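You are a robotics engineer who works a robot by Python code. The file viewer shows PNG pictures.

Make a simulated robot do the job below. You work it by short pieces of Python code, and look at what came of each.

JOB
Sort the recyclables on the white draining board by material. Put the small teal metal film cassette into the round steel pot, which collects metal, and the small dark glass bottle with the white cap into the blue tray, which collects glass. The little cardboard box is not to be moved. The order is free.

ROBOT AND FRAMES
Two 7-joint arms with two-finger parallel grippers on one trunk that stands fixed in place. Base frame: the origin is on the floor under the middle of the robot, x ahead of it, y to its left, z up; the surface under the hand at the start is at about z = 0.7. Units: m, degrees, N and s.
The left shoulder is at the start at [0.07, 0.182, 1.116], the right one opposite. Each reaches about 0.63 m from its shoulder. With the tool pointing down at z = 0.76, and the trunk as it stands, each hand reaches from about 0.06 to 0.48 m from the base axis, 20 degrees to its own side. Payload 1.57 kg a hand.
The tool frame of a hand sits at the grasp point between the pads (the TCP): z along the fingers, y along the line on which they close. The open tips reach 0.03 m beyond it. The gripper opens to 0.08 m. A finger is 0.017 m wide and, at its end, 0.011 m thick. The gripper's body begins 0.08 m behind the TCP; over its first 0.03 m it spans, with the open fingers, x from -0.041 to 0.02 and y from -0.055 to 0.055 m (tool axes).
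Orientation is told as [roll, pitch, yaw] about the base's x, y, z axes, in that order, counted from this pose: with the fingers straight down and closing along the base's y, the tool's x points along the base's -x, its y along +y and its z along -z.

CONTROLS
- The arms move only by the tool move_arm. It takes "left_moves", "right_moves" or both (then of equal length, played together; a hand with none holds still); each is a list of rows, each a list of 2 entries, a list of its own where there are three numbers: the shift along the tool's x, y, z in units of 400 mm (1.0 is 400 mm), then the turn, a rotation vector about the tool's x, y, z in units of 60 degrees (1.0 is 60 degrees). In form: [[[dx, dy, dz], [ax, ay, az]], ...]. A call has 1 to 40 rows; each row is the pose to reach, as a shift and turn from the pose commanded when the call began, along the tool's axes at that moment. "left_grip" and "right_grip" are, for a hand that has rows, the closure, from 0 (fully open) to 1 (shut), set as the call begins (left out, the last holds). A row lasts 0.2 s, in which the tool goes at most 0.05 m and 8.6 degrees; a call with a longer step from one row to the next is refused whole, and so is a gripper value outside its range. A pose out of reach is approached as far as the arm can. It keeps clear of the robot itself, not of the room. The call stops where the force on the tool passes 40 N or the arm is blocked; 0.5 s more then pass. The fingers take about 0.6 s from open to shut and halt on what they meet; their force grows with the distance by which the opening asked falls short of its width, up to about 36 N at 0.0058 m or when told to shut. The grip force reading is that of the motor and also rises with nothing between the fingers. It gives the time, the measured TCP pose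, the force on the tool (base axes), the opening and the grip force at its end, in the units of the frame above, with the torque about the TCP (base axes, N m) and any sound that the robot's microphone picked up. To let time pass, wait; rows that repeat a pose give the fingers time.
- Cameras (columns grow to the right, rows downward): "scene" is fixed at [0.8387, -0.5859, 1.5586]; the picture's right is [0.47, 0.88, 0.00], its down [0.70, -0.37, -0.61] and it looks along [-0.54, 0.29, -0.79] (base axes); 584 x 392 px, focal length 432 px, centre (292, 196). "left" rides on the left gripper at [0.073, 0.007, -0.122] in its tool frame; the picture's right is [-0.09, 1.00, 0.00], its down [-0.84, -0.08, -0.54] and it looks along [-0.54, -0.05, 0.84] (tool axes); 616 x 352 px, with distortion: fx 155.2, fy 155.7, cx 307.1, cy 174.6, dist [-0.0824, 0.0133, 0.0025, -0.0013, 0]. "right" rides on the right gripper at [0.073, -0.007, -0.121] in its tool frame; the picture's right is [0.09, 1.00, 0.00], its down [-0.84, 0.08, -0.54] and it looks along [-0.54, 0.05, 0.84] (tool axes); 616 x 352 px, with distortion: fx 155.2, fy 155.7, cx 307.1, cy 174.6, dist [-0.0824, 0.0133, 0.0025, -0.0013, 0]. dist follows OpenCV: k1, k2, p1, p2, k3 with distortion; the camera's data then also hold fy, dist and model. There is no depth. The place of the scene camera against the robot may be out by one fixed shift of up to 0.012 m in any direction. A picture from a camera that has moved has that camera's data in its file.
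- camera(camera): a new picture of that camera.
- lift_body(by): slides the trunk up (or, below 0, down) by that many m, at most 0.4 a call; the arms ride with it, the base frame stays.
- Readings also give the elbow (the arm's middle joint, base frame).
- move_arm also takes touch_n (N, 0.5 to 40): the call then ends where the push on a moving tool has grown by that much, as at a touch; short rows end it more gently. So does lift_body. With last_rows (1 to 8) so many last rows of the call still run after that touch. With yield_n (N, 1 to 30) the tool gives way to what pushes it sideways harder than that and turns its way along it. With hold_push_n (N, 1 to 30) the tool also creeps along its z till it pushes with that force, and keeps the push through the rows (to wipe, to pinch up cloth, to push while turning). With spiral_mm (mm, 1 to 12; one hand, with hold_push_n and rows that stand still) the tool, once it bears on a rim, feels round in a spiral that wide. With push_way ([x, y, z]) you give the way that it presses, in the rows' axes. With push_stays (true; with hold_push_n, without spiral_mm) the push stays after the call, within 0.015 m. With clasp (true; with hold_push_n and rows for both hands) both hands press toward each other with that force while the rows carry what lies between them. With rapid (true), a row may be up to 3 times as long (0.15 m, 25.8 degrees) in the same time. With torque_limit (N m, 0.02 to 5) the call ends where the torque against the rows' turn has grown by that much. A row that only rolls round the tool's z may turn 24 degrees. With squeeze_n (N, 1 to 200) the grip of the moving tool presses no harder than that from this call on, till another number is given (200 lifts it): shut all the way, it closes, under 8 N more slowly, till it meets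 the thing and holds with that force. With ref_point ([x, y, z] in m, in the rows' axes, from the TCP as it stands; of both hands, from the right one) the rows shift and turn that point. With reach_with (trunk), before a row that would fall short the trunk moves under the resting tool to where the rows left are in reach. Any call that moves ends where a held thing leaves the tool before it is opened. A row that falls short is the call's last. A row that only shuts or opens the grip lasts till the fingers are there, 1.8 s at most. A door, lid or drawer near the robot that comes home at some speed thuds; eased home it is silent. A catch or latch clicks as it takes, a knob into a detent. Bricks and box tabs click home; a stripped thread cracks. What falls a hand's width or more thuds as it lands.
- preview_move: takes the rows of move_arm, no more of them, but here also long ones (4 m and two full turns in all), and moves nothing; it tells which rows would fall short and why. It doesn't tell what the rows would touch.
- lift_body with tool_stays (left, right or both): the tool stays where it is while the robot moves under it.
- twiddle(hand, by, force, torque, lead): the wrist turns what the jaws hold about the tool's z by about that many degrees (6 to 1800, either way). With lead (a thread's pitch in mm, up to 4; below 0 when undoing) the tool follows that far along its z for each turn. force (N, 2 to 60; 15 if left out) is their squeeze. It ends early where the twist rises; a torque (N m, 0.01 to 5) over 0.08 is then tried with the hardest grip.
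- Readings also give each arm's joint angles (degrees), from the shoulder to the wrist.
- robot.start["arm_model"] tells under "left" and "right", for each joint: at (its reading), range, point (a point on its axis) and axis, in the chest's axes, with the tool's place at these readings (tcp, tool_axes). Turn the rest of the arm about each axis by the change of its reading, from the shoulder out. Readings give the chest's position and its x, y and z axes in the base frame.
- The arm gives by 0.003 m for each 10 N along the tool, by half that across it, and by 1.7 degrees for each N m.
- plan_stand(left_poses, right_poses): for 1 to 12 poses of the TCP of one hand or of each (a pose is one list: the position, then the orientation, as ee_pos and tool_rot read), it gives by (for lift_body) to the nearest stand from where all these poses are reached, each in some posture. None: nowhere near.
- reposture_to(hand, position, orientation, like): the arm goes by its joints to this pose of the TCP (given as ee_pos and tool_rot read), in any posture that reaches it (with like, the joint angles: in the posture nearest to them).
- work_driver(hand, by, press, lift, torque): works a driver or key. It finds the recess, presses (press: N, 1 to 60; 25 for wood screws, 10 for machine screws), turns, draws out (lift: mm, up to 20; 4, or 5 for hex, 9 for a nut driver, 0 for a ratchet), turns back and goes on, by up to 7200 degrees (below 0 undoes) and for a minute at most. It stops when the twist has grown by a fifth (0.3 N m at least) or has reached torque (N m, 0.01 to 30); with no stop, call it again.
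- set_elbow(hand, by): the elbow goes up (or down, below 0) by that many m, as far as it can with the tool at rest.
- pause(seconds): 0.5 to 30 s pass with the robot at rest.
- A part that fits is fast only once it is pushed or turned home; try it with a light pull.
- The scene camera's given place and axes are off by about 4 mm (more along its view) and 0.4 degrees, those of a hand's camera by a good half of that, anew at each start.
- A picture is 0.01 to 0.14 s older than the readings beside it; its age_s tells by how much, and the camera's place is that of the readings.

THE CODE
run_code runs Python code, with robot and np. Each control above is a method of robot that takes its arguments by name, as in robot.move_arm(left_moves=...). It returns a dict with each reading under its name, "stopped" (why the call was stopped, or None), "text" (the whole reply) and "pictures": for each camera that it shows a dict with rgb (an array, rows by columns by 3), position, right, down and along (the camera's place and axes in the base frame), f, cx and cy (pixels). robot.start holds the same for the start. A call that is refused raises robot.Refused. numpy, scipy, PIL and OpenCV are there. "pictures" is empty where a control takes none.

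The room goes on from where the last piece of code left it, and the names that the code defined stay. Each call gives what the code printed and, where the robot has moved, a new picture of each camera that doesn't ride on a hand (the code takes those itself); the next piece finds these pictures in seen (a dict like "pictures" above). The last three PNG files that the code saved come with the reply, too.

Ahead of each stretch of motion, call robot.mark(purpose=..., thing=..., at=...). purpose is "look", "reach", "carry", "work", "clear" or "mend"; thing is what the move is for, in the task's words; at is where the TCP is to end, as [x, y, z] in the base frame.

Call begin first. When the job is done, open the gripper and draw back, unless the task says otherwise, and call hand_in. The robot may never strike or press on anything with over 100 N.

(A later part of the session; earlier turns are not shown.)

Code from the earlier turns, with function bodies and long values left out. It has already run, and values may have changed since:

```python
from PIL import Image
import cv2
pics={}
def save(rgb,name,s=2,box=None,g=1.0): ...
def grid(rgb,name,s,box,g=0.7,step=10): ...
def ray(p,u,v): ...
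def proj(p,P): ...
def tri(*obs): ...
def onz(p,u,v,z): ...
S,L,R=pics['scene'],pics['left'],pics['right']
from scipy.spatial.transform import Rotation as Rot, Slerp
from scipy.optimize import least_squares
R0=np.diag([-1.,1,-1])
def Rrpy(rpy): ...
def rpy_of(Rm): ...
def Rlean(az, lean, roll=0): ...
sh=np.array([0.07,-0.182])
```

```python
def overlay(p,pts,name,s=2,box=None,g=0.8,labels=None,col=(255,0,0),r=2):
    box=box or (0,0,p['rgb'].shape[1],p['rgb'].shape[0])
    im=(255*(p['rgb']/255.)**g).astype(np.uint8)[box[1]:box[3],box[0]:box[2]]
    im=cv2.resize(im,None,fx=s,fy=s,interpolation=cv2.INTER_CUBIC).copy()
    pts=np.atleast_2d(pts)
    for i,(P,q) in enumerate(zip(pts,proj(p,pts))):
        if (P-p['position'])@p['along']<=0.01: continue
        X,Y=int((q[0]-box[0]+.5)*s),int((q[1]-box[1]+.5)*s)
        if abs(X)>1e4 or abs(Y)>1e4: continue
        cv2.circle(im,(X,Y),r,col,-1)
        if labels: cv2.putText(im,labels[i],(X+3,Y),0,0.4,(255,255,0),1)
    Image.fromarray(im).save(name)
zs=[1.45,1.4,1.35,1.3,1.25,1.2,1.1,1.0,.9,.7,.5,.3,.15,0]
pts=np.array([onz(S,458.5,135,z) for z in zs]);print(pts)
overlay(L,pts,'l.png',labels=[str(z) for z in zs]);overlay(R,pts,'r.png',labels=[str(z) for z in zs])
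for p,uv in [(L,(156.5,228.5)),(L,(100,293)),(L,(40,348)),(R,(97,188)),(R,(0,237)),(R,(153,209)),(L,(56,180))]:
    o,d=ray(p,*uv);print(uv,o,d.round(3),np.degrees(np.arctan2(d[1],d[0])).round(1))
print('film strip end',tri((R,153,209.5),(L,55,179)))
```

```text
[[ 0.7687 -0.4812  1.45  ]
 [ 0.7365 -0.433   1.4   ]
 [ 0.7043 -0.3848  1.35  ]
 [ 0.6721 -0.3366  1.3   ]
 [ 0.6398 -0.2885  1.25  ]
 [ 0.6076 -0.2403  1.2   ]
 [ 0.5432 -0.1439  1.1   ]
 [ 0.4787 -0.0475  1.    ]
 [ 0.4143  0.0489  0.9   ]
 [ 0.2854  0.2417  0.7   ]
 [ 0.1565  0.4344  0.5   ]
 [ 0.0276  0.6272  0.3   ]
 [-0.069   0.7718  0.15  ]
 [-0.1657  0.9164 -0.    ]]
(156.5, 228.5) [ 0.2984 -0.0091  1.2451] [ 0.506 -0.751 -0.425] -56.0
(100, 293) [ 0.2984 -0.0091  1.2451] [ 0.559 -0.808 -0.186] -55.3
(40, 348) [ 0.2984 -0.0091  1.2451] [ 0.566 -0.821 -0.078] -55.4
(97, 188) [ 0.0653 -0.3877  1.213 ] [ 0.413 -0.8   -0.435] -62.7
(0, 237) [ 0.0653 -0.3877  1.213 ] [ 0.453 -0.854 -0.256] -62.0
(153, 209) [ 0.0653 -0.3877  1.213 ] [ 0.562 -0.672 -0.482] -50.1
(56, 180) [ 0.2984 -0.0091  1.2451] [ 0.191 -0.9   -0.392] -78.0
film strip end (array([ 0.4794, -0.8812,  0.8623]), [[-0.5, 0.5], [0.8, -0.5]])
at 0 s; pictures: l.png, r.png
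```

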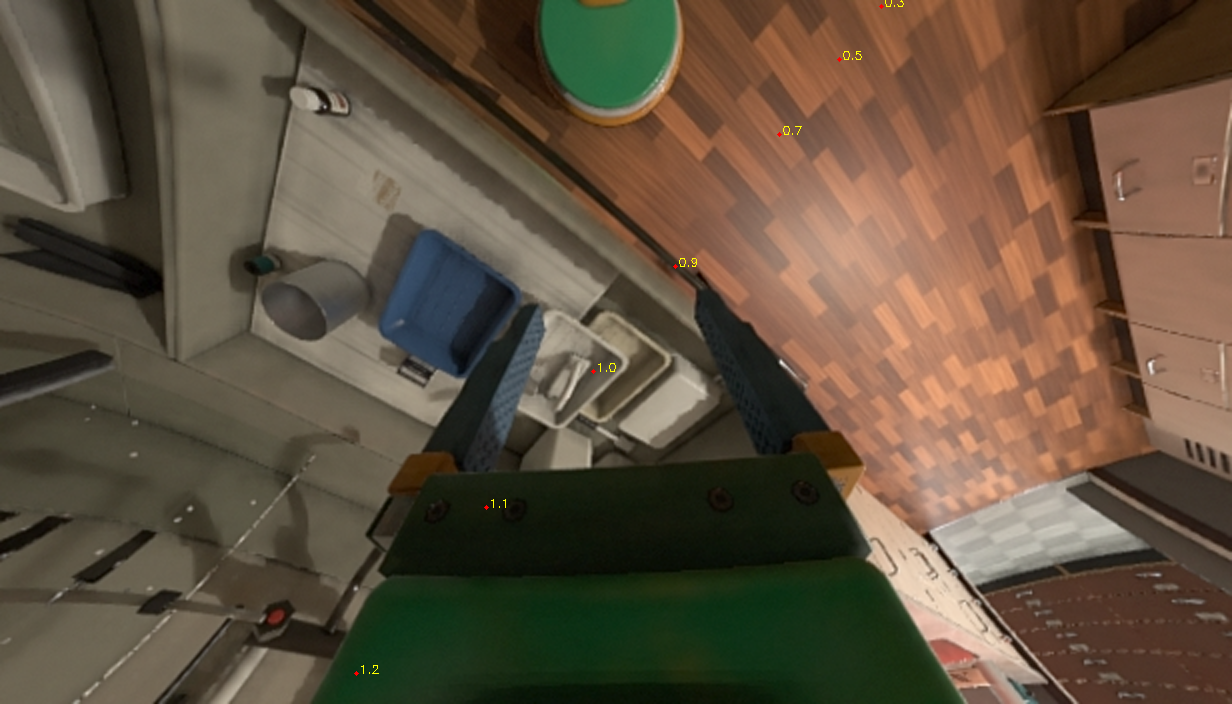

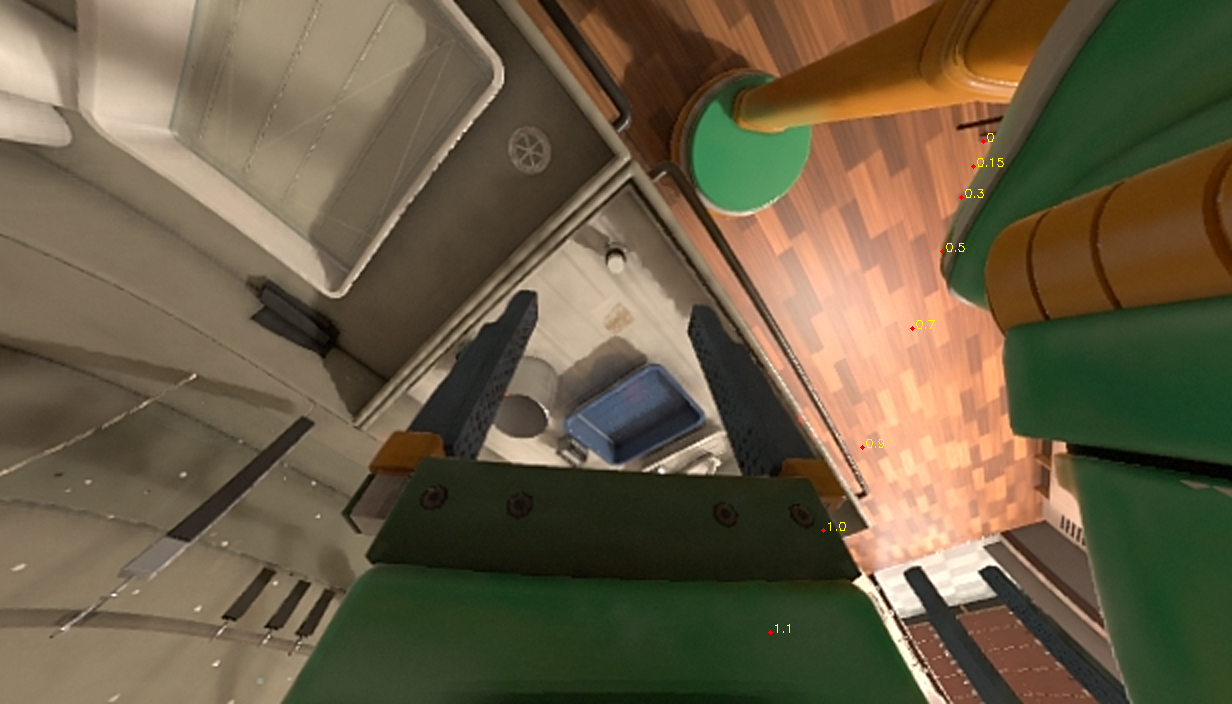

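```python
from scipy.interpolate import PchipInterpolator
last=robot.start
def cur(): return np.array(last['right_ee_pos'],float),Rrpy(last['right_tool_rot'])
def path(vias,step=0.035,astep=7.0,ease=True):
    p0,r0=cur()
    P=[p0]+[np.array(v[0],float) for v in vias]; Rs=[r0]+[v[1] for v in vias]
    rv=np.array([Rot.from_matrix(r0.T@r).as_rotvec() for r in Rs]);P=np.array(P)
    seg=np.maximum(np.linalg.norm(np.diff(P,axis=0),axis=1)/step,np.degrees(np.linalg.norm(np.diff(rv,axis=0),axis=1))/astep)+1e-6
    s=np.r_[0,np.cumsum(seg)]
    f=PchipInterpolator(s,np.c_[P,rv])
    n=max(2,int(np.ceil(s[-1]*(1.25 if ease else 1))))
    while True:
        u=np.arange(0,n+1)/n
        if ease: u=0.5*u+0.5*(3*u**2-2*u**3)
        Q=f(u*s[-1])
        if np.linalg.norm(np.diff(Q[:,:3],axis=0),axis=1).max()<0.048 and np.degrees(np.linalg.norm(np.diff(Q[:,3:],axis=0),axis=1)).max()<8.3: break
        n+=1
    rows=[[(r0.T@(q[:3]-p0)/0.4).tolist(),(np.degrees(q[3:])/60).tolist()] for q in Q[1:]]
    poses=[(q[:3],r0@Rot.from_rotvec(q[3:]).as_matrix()) for q in Q[1:]]
    return rows,poses
def show(r):
    print({k:r[k] for k in ['t','stopped','right_ee_pos','right_tool_rot','right_wrist_force','right_finger_gap','right_gripper_force','right_joint angles','right_elbow','chest position'] if k in r})
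    for l in r['text'].split('\n'):
        if not l.startswith(('left_','right_','t:','chest','trunk')): print('  ',l)
def go(vias,step=0.035,astep=7.0,ease=True,**kw):
    global last
    rows,_=path(vias,step,astep,ease)
    last=robot.move_arm(right_moves=rows,**kw); show(last); return last
def cam(c='right'):
    return robot.camera(camera=c)['pictures'][c]
Rb=Rlean(-18,9)
Bt=np.array([0.189,-0.3725,0.79])
pre=Bt-Rb[:,2]*0.085
robot.mark(purpose='reach',thing='small dark glass bottle with the white cap',at=pre.tolist())
last=robot.lift_body(by=-0.14); show(last)
rows,_=path([(pre,Rb)]); pv=robot.preview_move(right_moves=rows); print(pv['text'])
go([(pre,Rb)],right_grip=0.3)
R1=cam(); S1=cam('scene')
overlay(R1,[[0.1891,-0.3725,0.8143],[0.1891,-0.3725,0.745]],'r.png',3,(130,30,480,300))
save(S1['rgb'],'s.png',4,(130,0,400,220),0.6)
```

```text
{'t': 2.3, 'stopped': None, 'right_ee_pos': [0.1358, -0.3801, 0.9523], 'right_tool_rot': [0.0, 0.1, 0.0], 'right_wrist_force': [-0.1, 1.0, 0.2], 'right_finger_gap': 0.0801, 'right_gripper_force': 0.0, 'right_joint angles': [131.2, 0.1, 63.6, 109.8, 42.7, 95.2, 57.8], 'right_elbow': [0.2278, -0.2014, 1.1296], 'chest position': [0.0027, -0.002, 0.9762]}
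every row is in reach
{'t': 4.1, 'stopped': None, 'right_ee_pos': [0.176, -0.368, 0.8731], 'right_tool_rot': [0.2, -8.9, -17.9], 'right_wrist_force': [0.1, -0.3, 0.0], 'right_finger_gap': 0.056, 'right_gripper_force': 0.0, 'right_joint angles': [119.3, -3.2, 72.8, 130.7, 64.3, 87.8, 67.1], 'right_elbow': [0.2578, -0.19, 1.0916], 'chest position': [0.003, -0.002, 0.9761]}
   right joints allow a turn about the tool's z of: [110.0, -280.0]
at 4 s; pictures: scene, r.png, s.png
```

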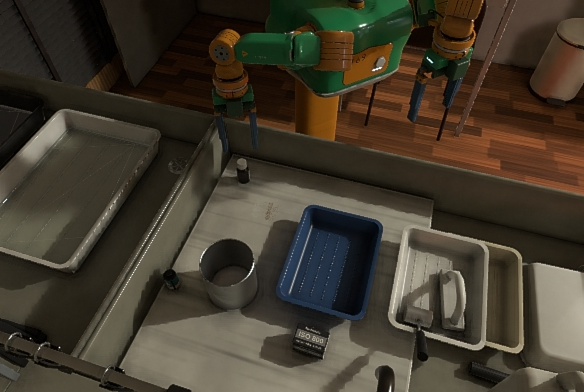

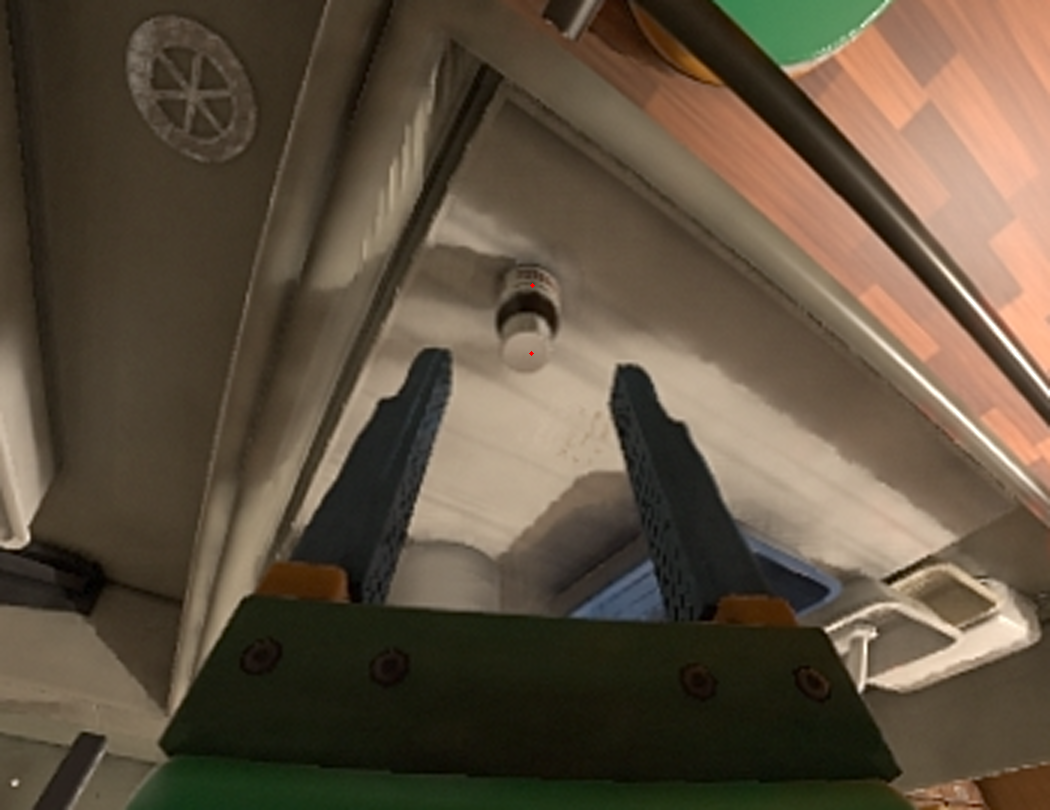

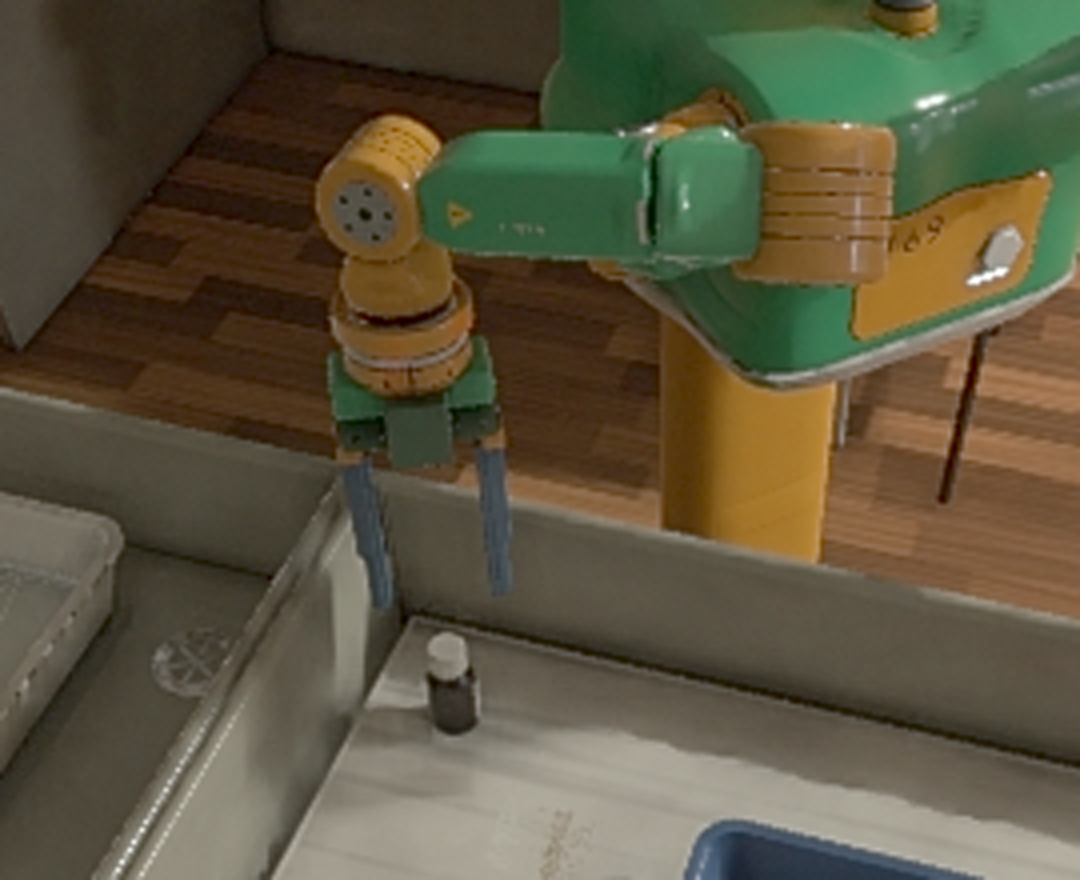

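```python
print(tri((S,241.2,161),(L,149.3,48.5),(R,307.5,132),(R1,304.8,146.5)))
print(onz(R1,304.8,146.5,0.8143))
p,r=cur()
tips=np.array([p+r@[x,y,0.03] for x in (0.0085,-0.0085) for y in (-0.028,0.028,-0.039,0.039)])
def circ(c,rad,z,n=24): return np.array([[c[0]+rad*np.cos(a),c[1]+rad*np.sin(a),z] for a in np.linspace(0,2*np.pi,n,endpoint=False)])
c=(0.1875,-0.3742)
pts=np.r_[tips,circ(c,0.0118,0.8143),circ(c,0.0148,0.745),circ(c,0.0148,0.79)]
overlay(R1,pts,'r.png',9,(255,100,365,190),r=2)
overlay(S1,pts,'s.png',9,(205,80,275,195),r=2)
```

```text
(array([ 0.1886, -0.3731,  0.8137]), [[-0.5, 0.9], [-1.1, -0.8], [0.5, -0.1], [1.2, 0.5]])
[ 0.1873 -0.3744  0.8143]
at 4 s; pictures: r.png, s.png
```

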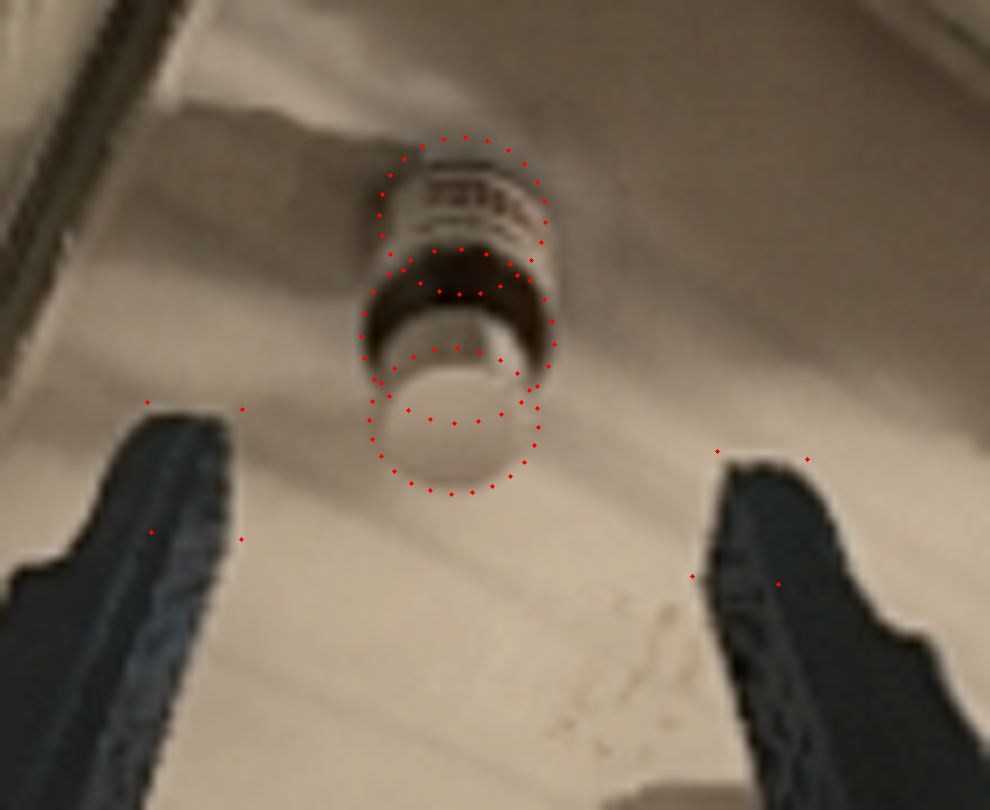

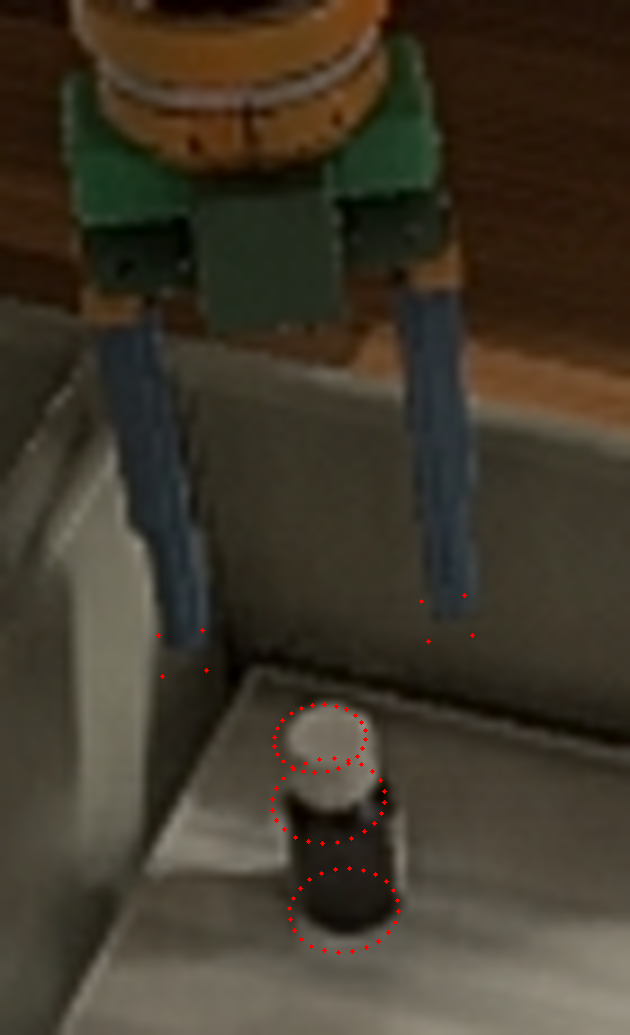

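```python
Bt=np.array([0.186,-0.3733,0.79])
robot.mark(purpose='reach',thing='small dark glass bottle with the white cap',at=Bt.tolist())
go([(Bt,Rb)],step=0.022)
def grip(g,**kw):
    global last
    last=robot.move_arm(right_moves=[[[0,0,0],[0,0,0]]],right_grip=g,**kw); show(last)
grip(1.0,squeeze_n=12)
R2=cam(); S2=cam('scene')
save(R2['rgb'],'r.png',3,(130,30,480,300),0.7)
save(S2['rgb'],'s.png',6,(180,60,320,210),0.6)
```

```text
{'t': 5.6, 'stopped': None, 'right_ee_pos': [0.1861, -0.3744, 0.7908], 'right_tool_rot': [-0.1, -9.1, -18.4], 'right_wrist_force': [-0.3, 0.1, -0.1], 'right_finger_gap': 0.056, 'right_gripper_force': 0.1, 'right_joint angles': [110.6, 0.7, 92.2, 136.4, 85.7, 77.6, 61.3], 'right_elbow': [0.277, -0.2075, 1.0526], 'chest position': [0.0029, -0.0011, 0.975]}
   right joints allow a turn about the tool's z of: [110.0, -280.0]
{'t': 7.9, 'stopped': None, 'right_ee_pos': [0.1859, -0.3749, 0.7906], 'right_tool_rot': [0.0, -8.9, -18.4], 'right_wrist_force': [0.0, 0.4, 0.4], 'right_finger_gap': 0.0286, 'right_gripper_force': 10.0, 'right_joint angles': [110.6, 1.1, 92.2, 136.0, 85.5, 77.8, 61.5], 'right_elbow': [0.2756, -0.2082, 1.0519], 'chest position': [0.0027, -0.0009, 0.9749]}
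   right joints allow a turn about the tool's z of: [110.0, -280.0]
at 8 s; pictures: scene, r.png, s.png
```

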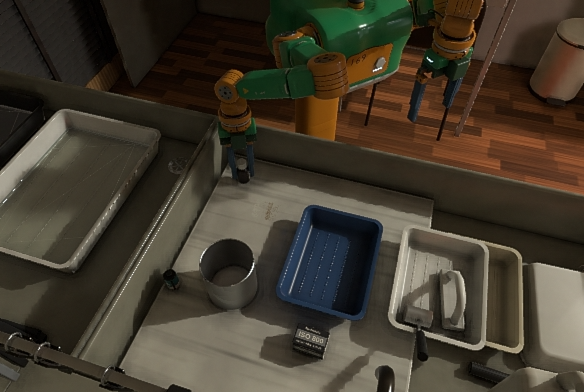

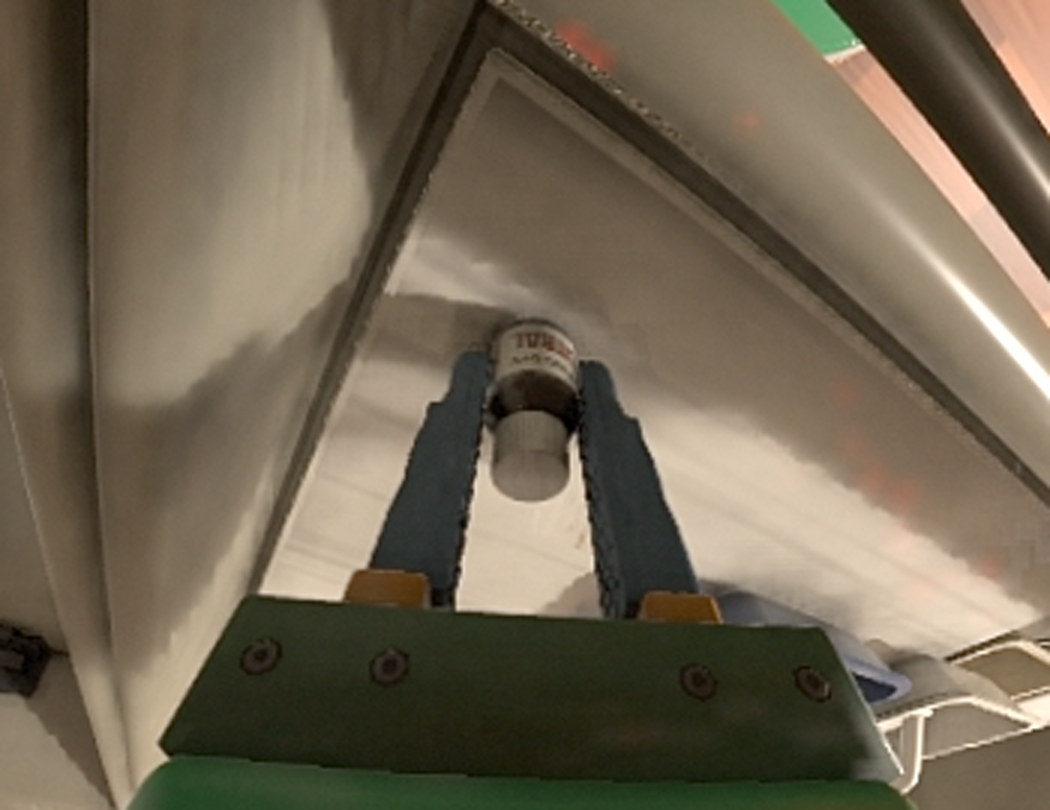

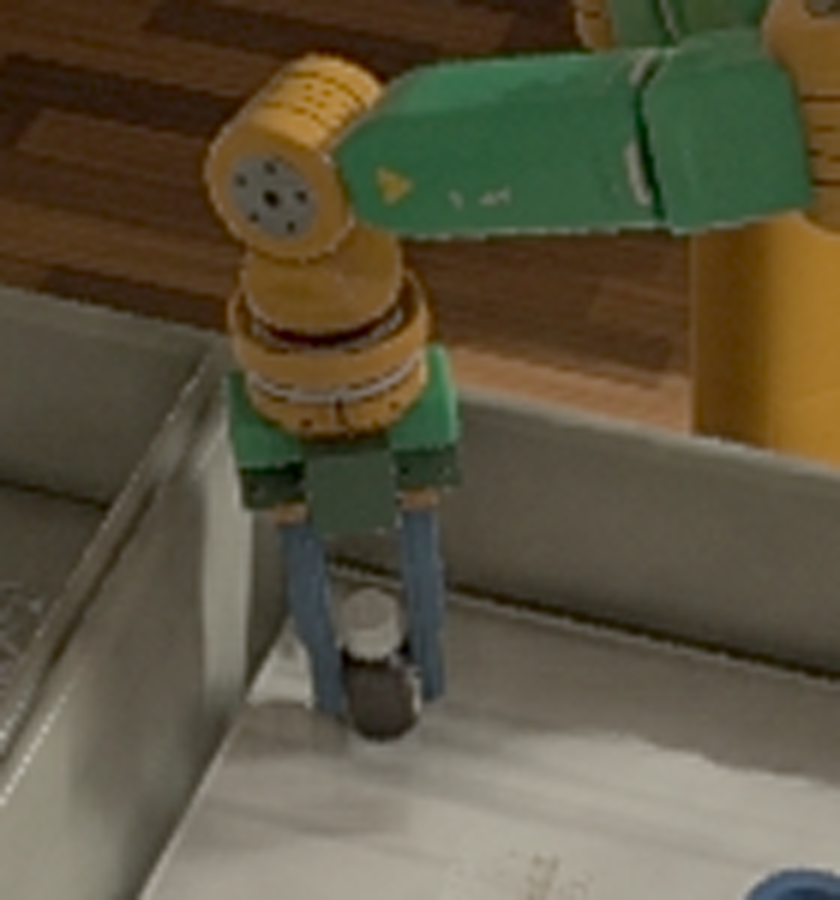

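```python
def s4(x,y): return (x/4+120-0.5,y/4+120-0.5)
ribs=[((795,452),(717,690)),((838,457),(763,705)),((878,470),(808,717)),((919,485),(856,725))]
rp=[]
for a,b in ribs:
    A,B=onz(S,*s4(*a),0.753),onz(S,*s4(*b),0.753); rp.append((A,B)); print(A,B)
A=(rp[1][0]+rp[2][0])/2;B=(rp[1][1]+rp[2][1])/2
spot=A+(B-A)*0.3; print(spot, np.linalg.norm(spot[:2]-sh))
Tt=np.array([spot[0]-0.002,spot[1],0.805])
vias=[([0.205,-0.37,0.85],Rb),([0.33,-0.33,0.875],Rb),([Tt[0]-0.015,Tt[1]-0.004,0.858],Rb),(Tt,Rb)]
rows,poses=path(vias); print(len(rows),robot.preview_move(right_moves=rows)['text'])
print(np.array([p for p,_ in poses]).round(3))
overlay(S2,np.r_[circ(spot,0.0145,0.753)],'s.png',6,(265,195,395,330),g=0.6,r=1)
```

```text
[ 0.4087 -0.2901  0.753 ] [ 0.5127 -0.3962  0.753 ]
[ 0.4227 -0.2708  0.753 ] [ 0.5306 -0.3798  0.753 ]
[ 0.4403 -0.2558  0.753 ] [ 0.5468 -0.3632  0.753 ]
[ 0.459  -0.2412  0.753 ] [ 0.5616 -0.3443  0.753 ]
[ 0.46366 -0.29576  0.753  ] 0.40976765758170813
14 every row is in reach
[[ 0.189 -0.374  0.81 ]
 [ 0.195 -0.373  0.833]
 [ 0.205 -0.37   0.85 ]
 [ 0.222 -0.365  0.859]
 [ 0.25  -0.355  0.866]
 [ 0.285 -0.344  0.872]
 [ 0.321 -0.333  0.875]
 [ 0.354 -0.323  0.874]
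 [ 0.391 -0.314  0.871]
 [ 0.423 -0.306  0.866]
 [ 0.444 -0.301  0.86 ]
 [ 0.453 -0.298  0.847]
 [ 0.459 -0.296  0.825]
 [ 0.462 -0.296  0.805]]
at 8 s; pictures: scene, s.png
```

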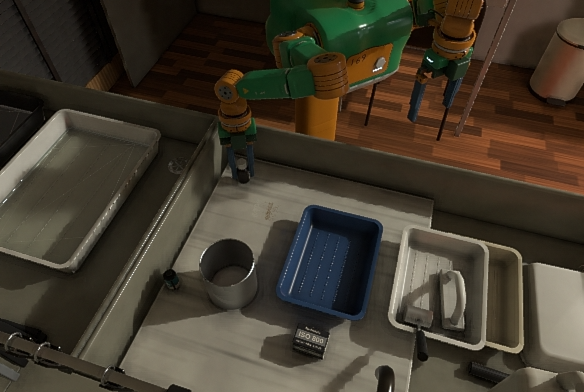

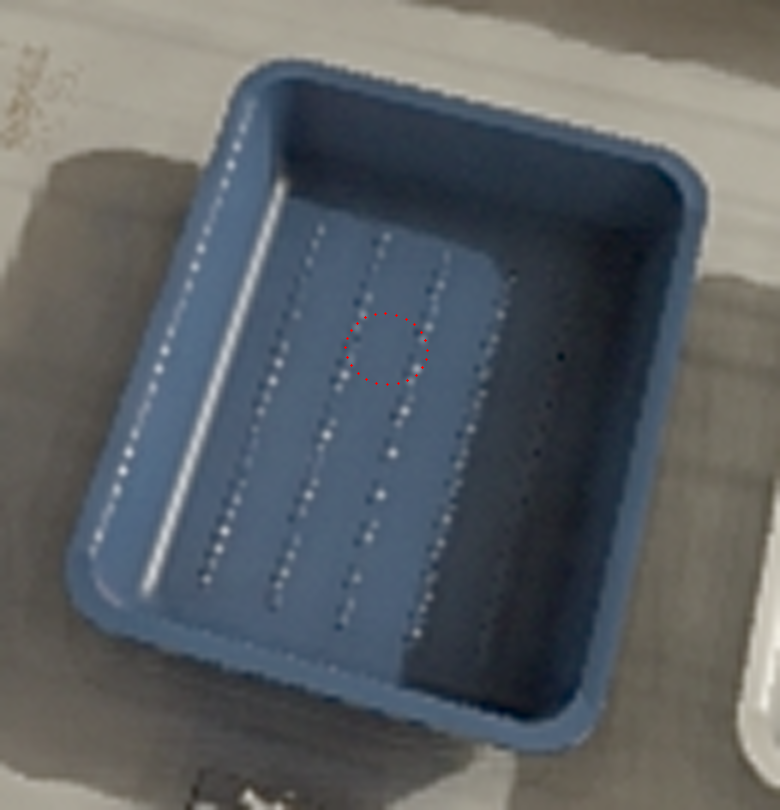

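```python
robot.mark(purpose='carry',thing='small dark glass bottle with the white cap',at=[Tt[0],Tt[1],0.793])
go(vias)
p,r=cur()
go([([p[0],p[1],0.785],r)],step=0.003,ease=False,touch_n=2.0)
R3=cam(); S3=cam('scene')
save(R3['rgb'],'r.png',2,None,0.7)
save(S3['rgb'],'s.png',5,(240,100,420,330),0.6)
```

```text
{'t': 11.3, 'stopped': None, 'right_ee_pos': [0.4644, -0.2927, 0.8038], 'right_tool_rot': [0.0, -9.2, -17.8], 'right_wrist_force': [0.3, 0.0, 0.0], 'right_finger_gap': 0.0286, 'right_gripper_force': 10.2, 'right_joint angles': [96.3, -16.9, 90.9, 67.4, 89.9, 85.3, 147.2], 'right_elbow': [0.2843, -0.1421, 0.9974], 'chest position': [0.0028, -0.0002, 0.9743]}
   right joints allow a turn about the tool's z of: [20.0, -320.0]
{'t': 12.9, 'stopped': "stopped in row 6 (right hand): the force on the tool changed by as much as was asked; the commanded pose now lies on the row's line, as far along as the tool got", 'right_ee_pos': [0.4626, -0.2926, 0.7951], 'right_tool_rot': [0.1, -9.3, -17.8], 'right_wrist_force': [-0.1, 0.7, 0.0], 'right_finger_gap': 0.0286, 'right_gripper_force': 10.1, 'right_joint angles': [95.4, -17.4, 91.3, 68.5, 90.6, 84.3, 146.4], 'right_elbow': [0.2843, -0.1364, 0.9941], 'chest position': [0.0029, -0.0003, 0.9743]}
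   right joints allow a turn about the tool's z of: [20.0, -320.0]
   stopped in row 6 (right hand): the force on the tool changed by as much as was asked; the commanded pose now lies on the row's line, as far along as the tool got
at 13 s; pictures: scene, r.png, s.png
```

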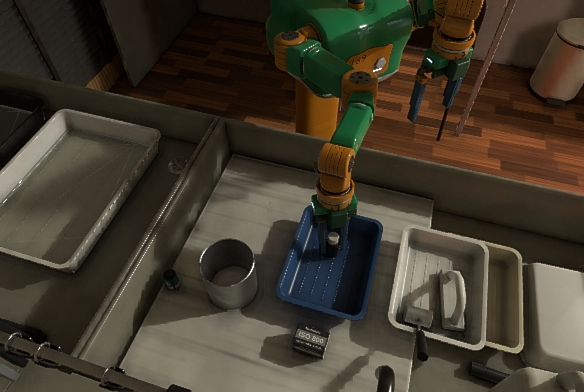

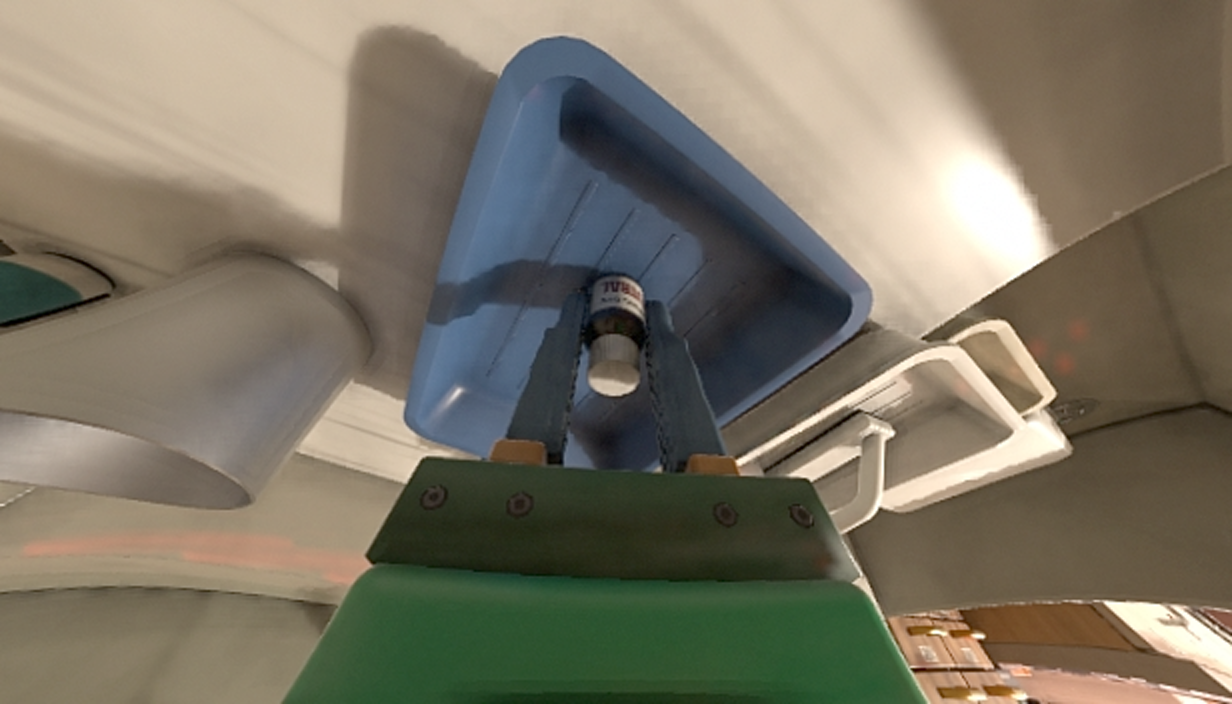

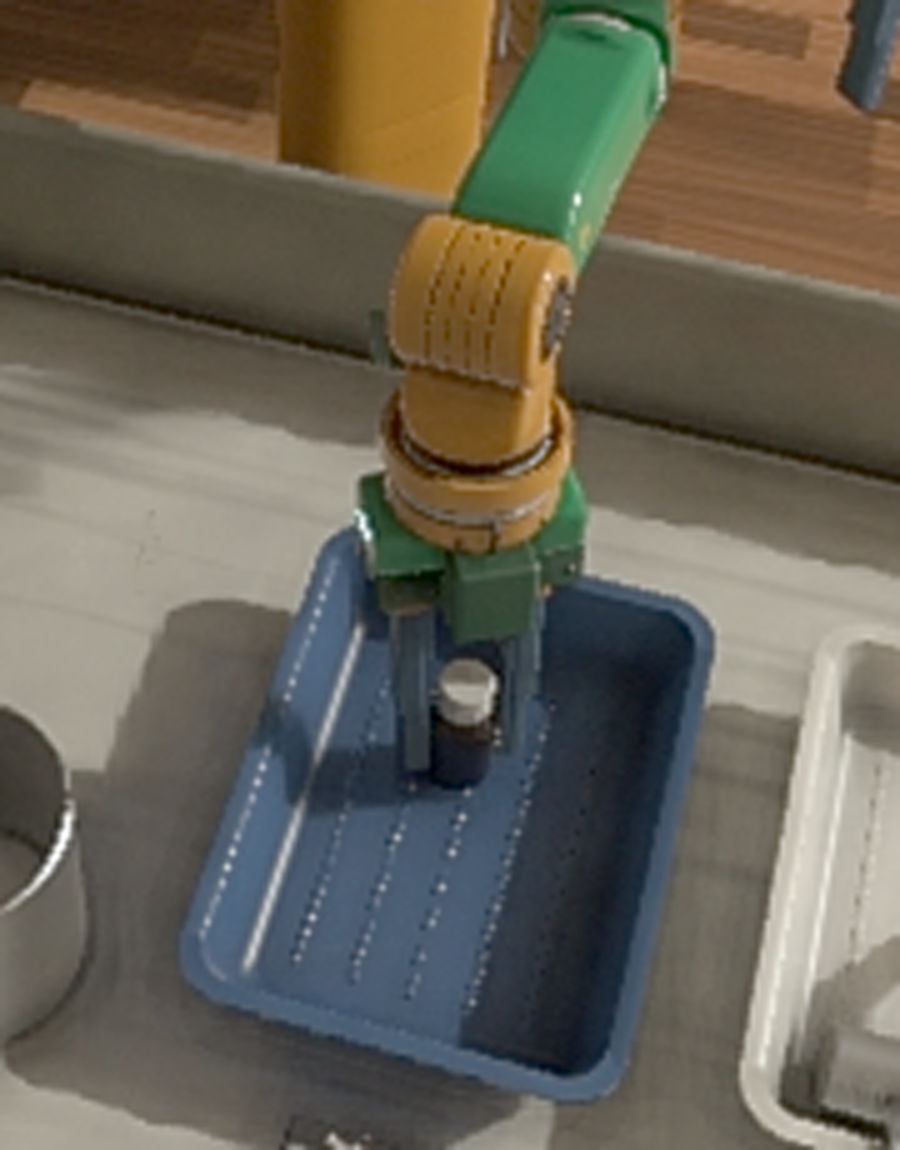

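```python
p,r=cur()
def totool(pic,u,v,ax,val,p=p,r=r):
    o,d=ray(pic,u,v);o=r.T@(o-p);d=r.T@d
    return (o+d*(val-o[ax])/d[ax]).round(4)
h=lambda x,y:(x/2-0.25,y/2-0.25)
for nm,xy in dict(pTL=(420,458),pTR=(810,479),pBL=(366,556),pBR=(861,578)).items(): print(nm,totool(R3,*h(*xy),0,0.015),totool(R3,*h(*xy),0,0.02),totool(R3,*h(*xy),2,-0.08))
for nm,xy in dict(gL=(368,572),gR=(868,590),gL2=(287,703),gR2=(945,703)).items(): print(nm,totool(R3,*h(*xy),0,0.02),totool(R3,*h(*xy),0,0.028))
t3=lambda x,y:(x/3+130-0.33,y/3+30-0.33)
for nm,xy in dict(tip=(462,353),step0=(445,400),step1=(430,405),base=(371,568),baseIn=(455,600),kn=(348,575),kn2=(343,600),tipR=(605,365),stepR=(638,420),baseR=(697,590),knR=(720,620)).items(): print(nm,totool(R3,*t3(*xy),0,0.0085))
# open fingers (start picture)
p0=np.array(robot.start['right_ee_pos']);r0=Rrpy(robot.start['right_tool_rot'])
for nm,xy in dict(slide=(343,512),kn=(370,470)).items(): print(nm,totool(R,*h(*xy),0,0.0085,p0,r0))
grid(S3['rgb'],'s.png',12,(150,255,200,305),0.55,5)
grid(L['rgb'],'l.png',18,(110,115,150,150),0.6,5)
grid(R3['rgb'],'r.png',6,(0,100,200,270),0.7,10)
```

```text
pTL [ 0.015  -0.0419 -0.0815] [ 0.02   -0.0387 -0.0851] [ 0.0129 -0.0432 -0.08  ]
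pTR [ 0.015   0.0413 -0.0813] [ 0.02    0.0369 -0.0849] [ 0.0132  0.0428 -0.08  ]
pBL [ 0.015  -0.0412 -0.1004] [ 0.02   -0.0381 -0.1023] [-0.04   -0.0755 -0.08  ]
pBR [ 0.015   0.0406 -0.101 ] [ 0.02    0.0363 -0.1028] [-0.0431  0.091  -0.08  ]
gL [ 0.02   -0.0366 -0.1042] [ 0.028  -0.0318 -0.1069]
gR [ 0.02    0.0364 -0.1044] [ 0.028   0.0294 -0.1071]
gL2 [ 0.02   -0.0372 -0.1166] [ 0.028  -0.0324 -0.1172]
gR2 [ 0.02    0.0383 -0.116 ] [ 0.028   0.031  -0.1168]
tip [ 0.0085 -0.0245  0.0205]
step0 [ 0.0085 -0.0249 -0.0115]
step1 [ 0.0085 -0.0283 -0.0147]
base [ 0.0085 -0.028  -0.0692]
baseIn [ 0.0085 -0.0135 -0.0743]
kn [ 0.0085 -0.0312 -0.071 ]
kn2 [ 0.0085 -0.0305 -0.0758]
tipR [0.0085 0.0227 0.0208]
stepR [ 0.0085  0.0271 -0.0138]
baseR [ 0.0085  0.0268 -0.0697]
knR [ 0.0085  0.029  -0.0755]
slide [ 0.0085 -0.0557 -0.0909]
kn [ 0.0085 -0.0563 -0.0809]
at 13 s; pictures: s.png, l.png, r.png
```

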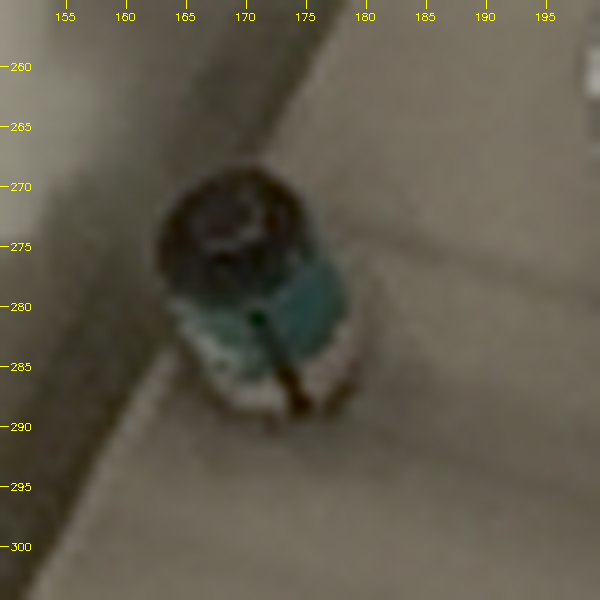

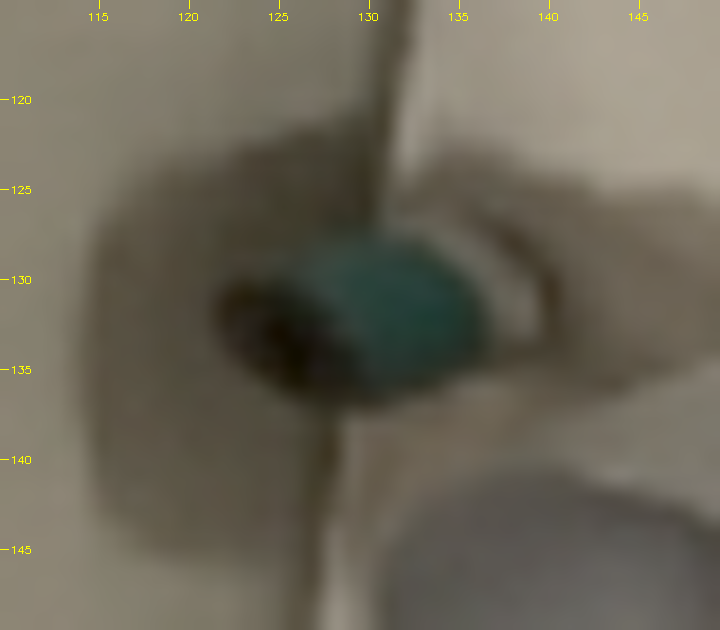

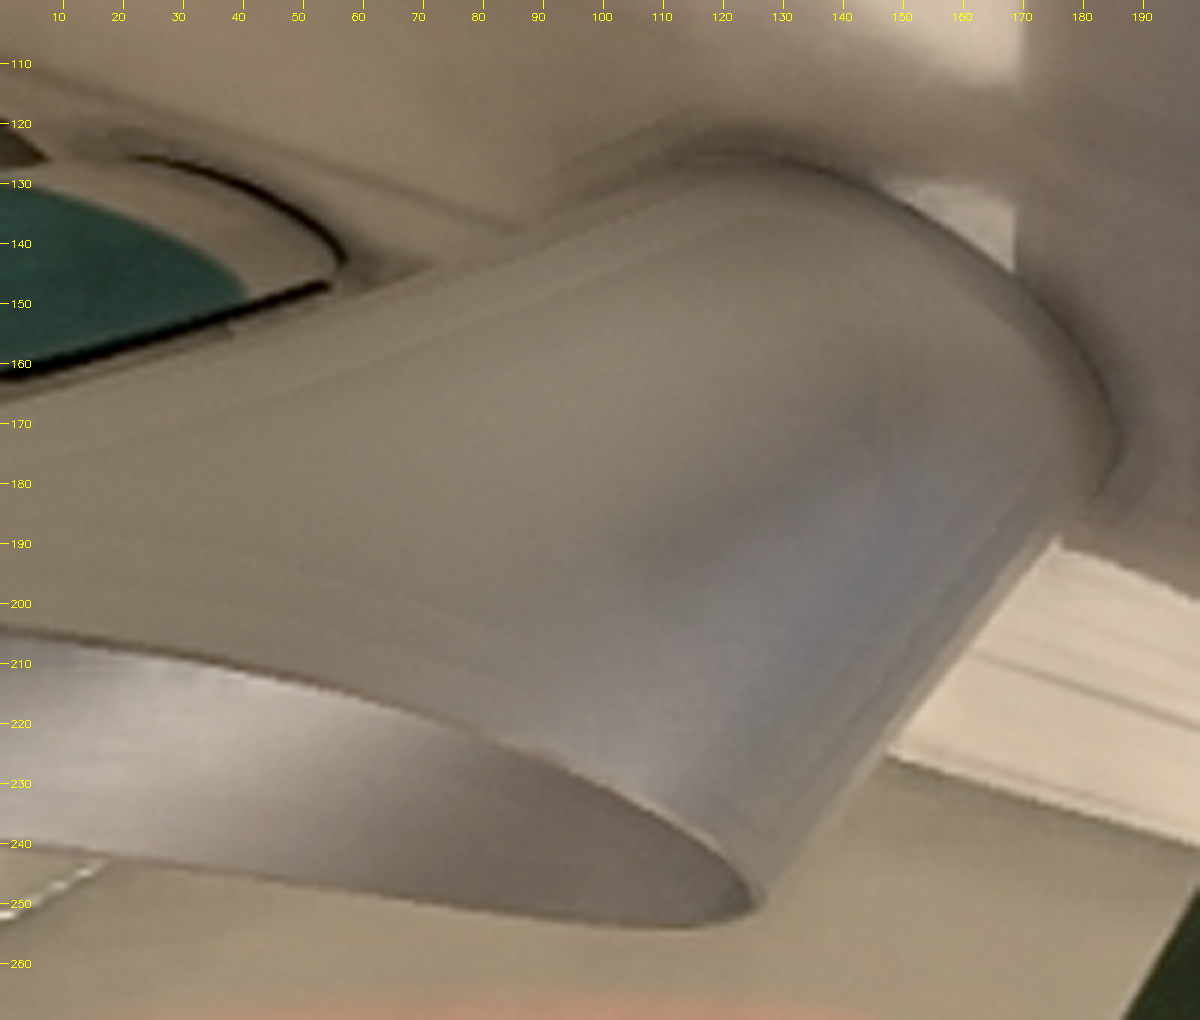

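```python
g6=lambda x,y:(x/6-0.42,y/6+100-0.42)
s6=lambda x,y:(x/6+130-0.42,y/6+105-0.42)
l6=lambda x,y:(x/6+70-0.42,y/6-0.42)
r6=lambda x,y:(x/6+170-0.42,y/6+60-0.42)
rim=[(R3,g6(*q)) for q in [(5,625),(200,657),(400,707),(600,777),(720,850),(762,897),(690,929),(500,912),(300,884),(100,857)]]
rim+=[(S,s6(*q)) for q in [(600,802),(480,843),(416,960),(470,1060),(570,1091),(690,1045),(747,950),(710,850)]]
rim+=[(L,l6(*q)) for q in [(365,890),(420,847),(510,880),(560,965),(510,1022),(410,975)]]
rim+=[(R,r6(*q)) for q in [(540,825),(600,852),(627,900),(560,953),(480,932)]]
def circ_res(pic,uv,c,rad,z):
    q=proj(pic,circ(c,rad,z,720)); return np.linalg.norm(q-uv,axis=1).min()
f=least_squares(lambda x:[circ_res(pp,uv,x[:2],x[2],x[3])*(0.4 if pp is R3 else 1) for pp,uv in rim],[0.4376,-0.5085,0.055,0.851],diff_step=1e-3,x_scale=0.01)
print('pot',f.x.round(4),np.round(f.fun,1)); pot=f.x
def line(a,b,n=40): return np.linspace(a,b,n)
def wall(s,z): return line([0.09,s-0.09,z],[0.5,s-0.5,z],60)
cc=(0.374,-0.611)
pts=np.r_[circ(pot[:2],pot[2],pot[3],48),circ(pot[:2],pot[2],0.749,48),circ(cc,0.0125,0.749),circ(cc,0.0125,0.789),wall(-0.287,0.851),wall(-0.268,0.749)]
overlay(S3,pts,'s.png',6,(110,190,280,350),g=0.6,r=1)
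overlay(L,pts,'l.png',8,(70,60,200,190),g=0.7,r=1)
overlay(R3,pts,'r.png',5,(0,90,210,280),g=0.7,r=2)
```

```text
pot [ 0.4378 -0.5078  0.0499  0.8526] [0.3 0.2 0.3 0.1 0.  0.6 0.3 0.1 0.1 0.1 0.6 0.5 0.7 0.2 0.3 0.5 0.2 0.2
 0.9 1.  0.4 0.1 0.4 0.1 0.5 0.7 0.6 0.3 0. ]
at 13 s; pictures: s.png, l.png, r.png
```

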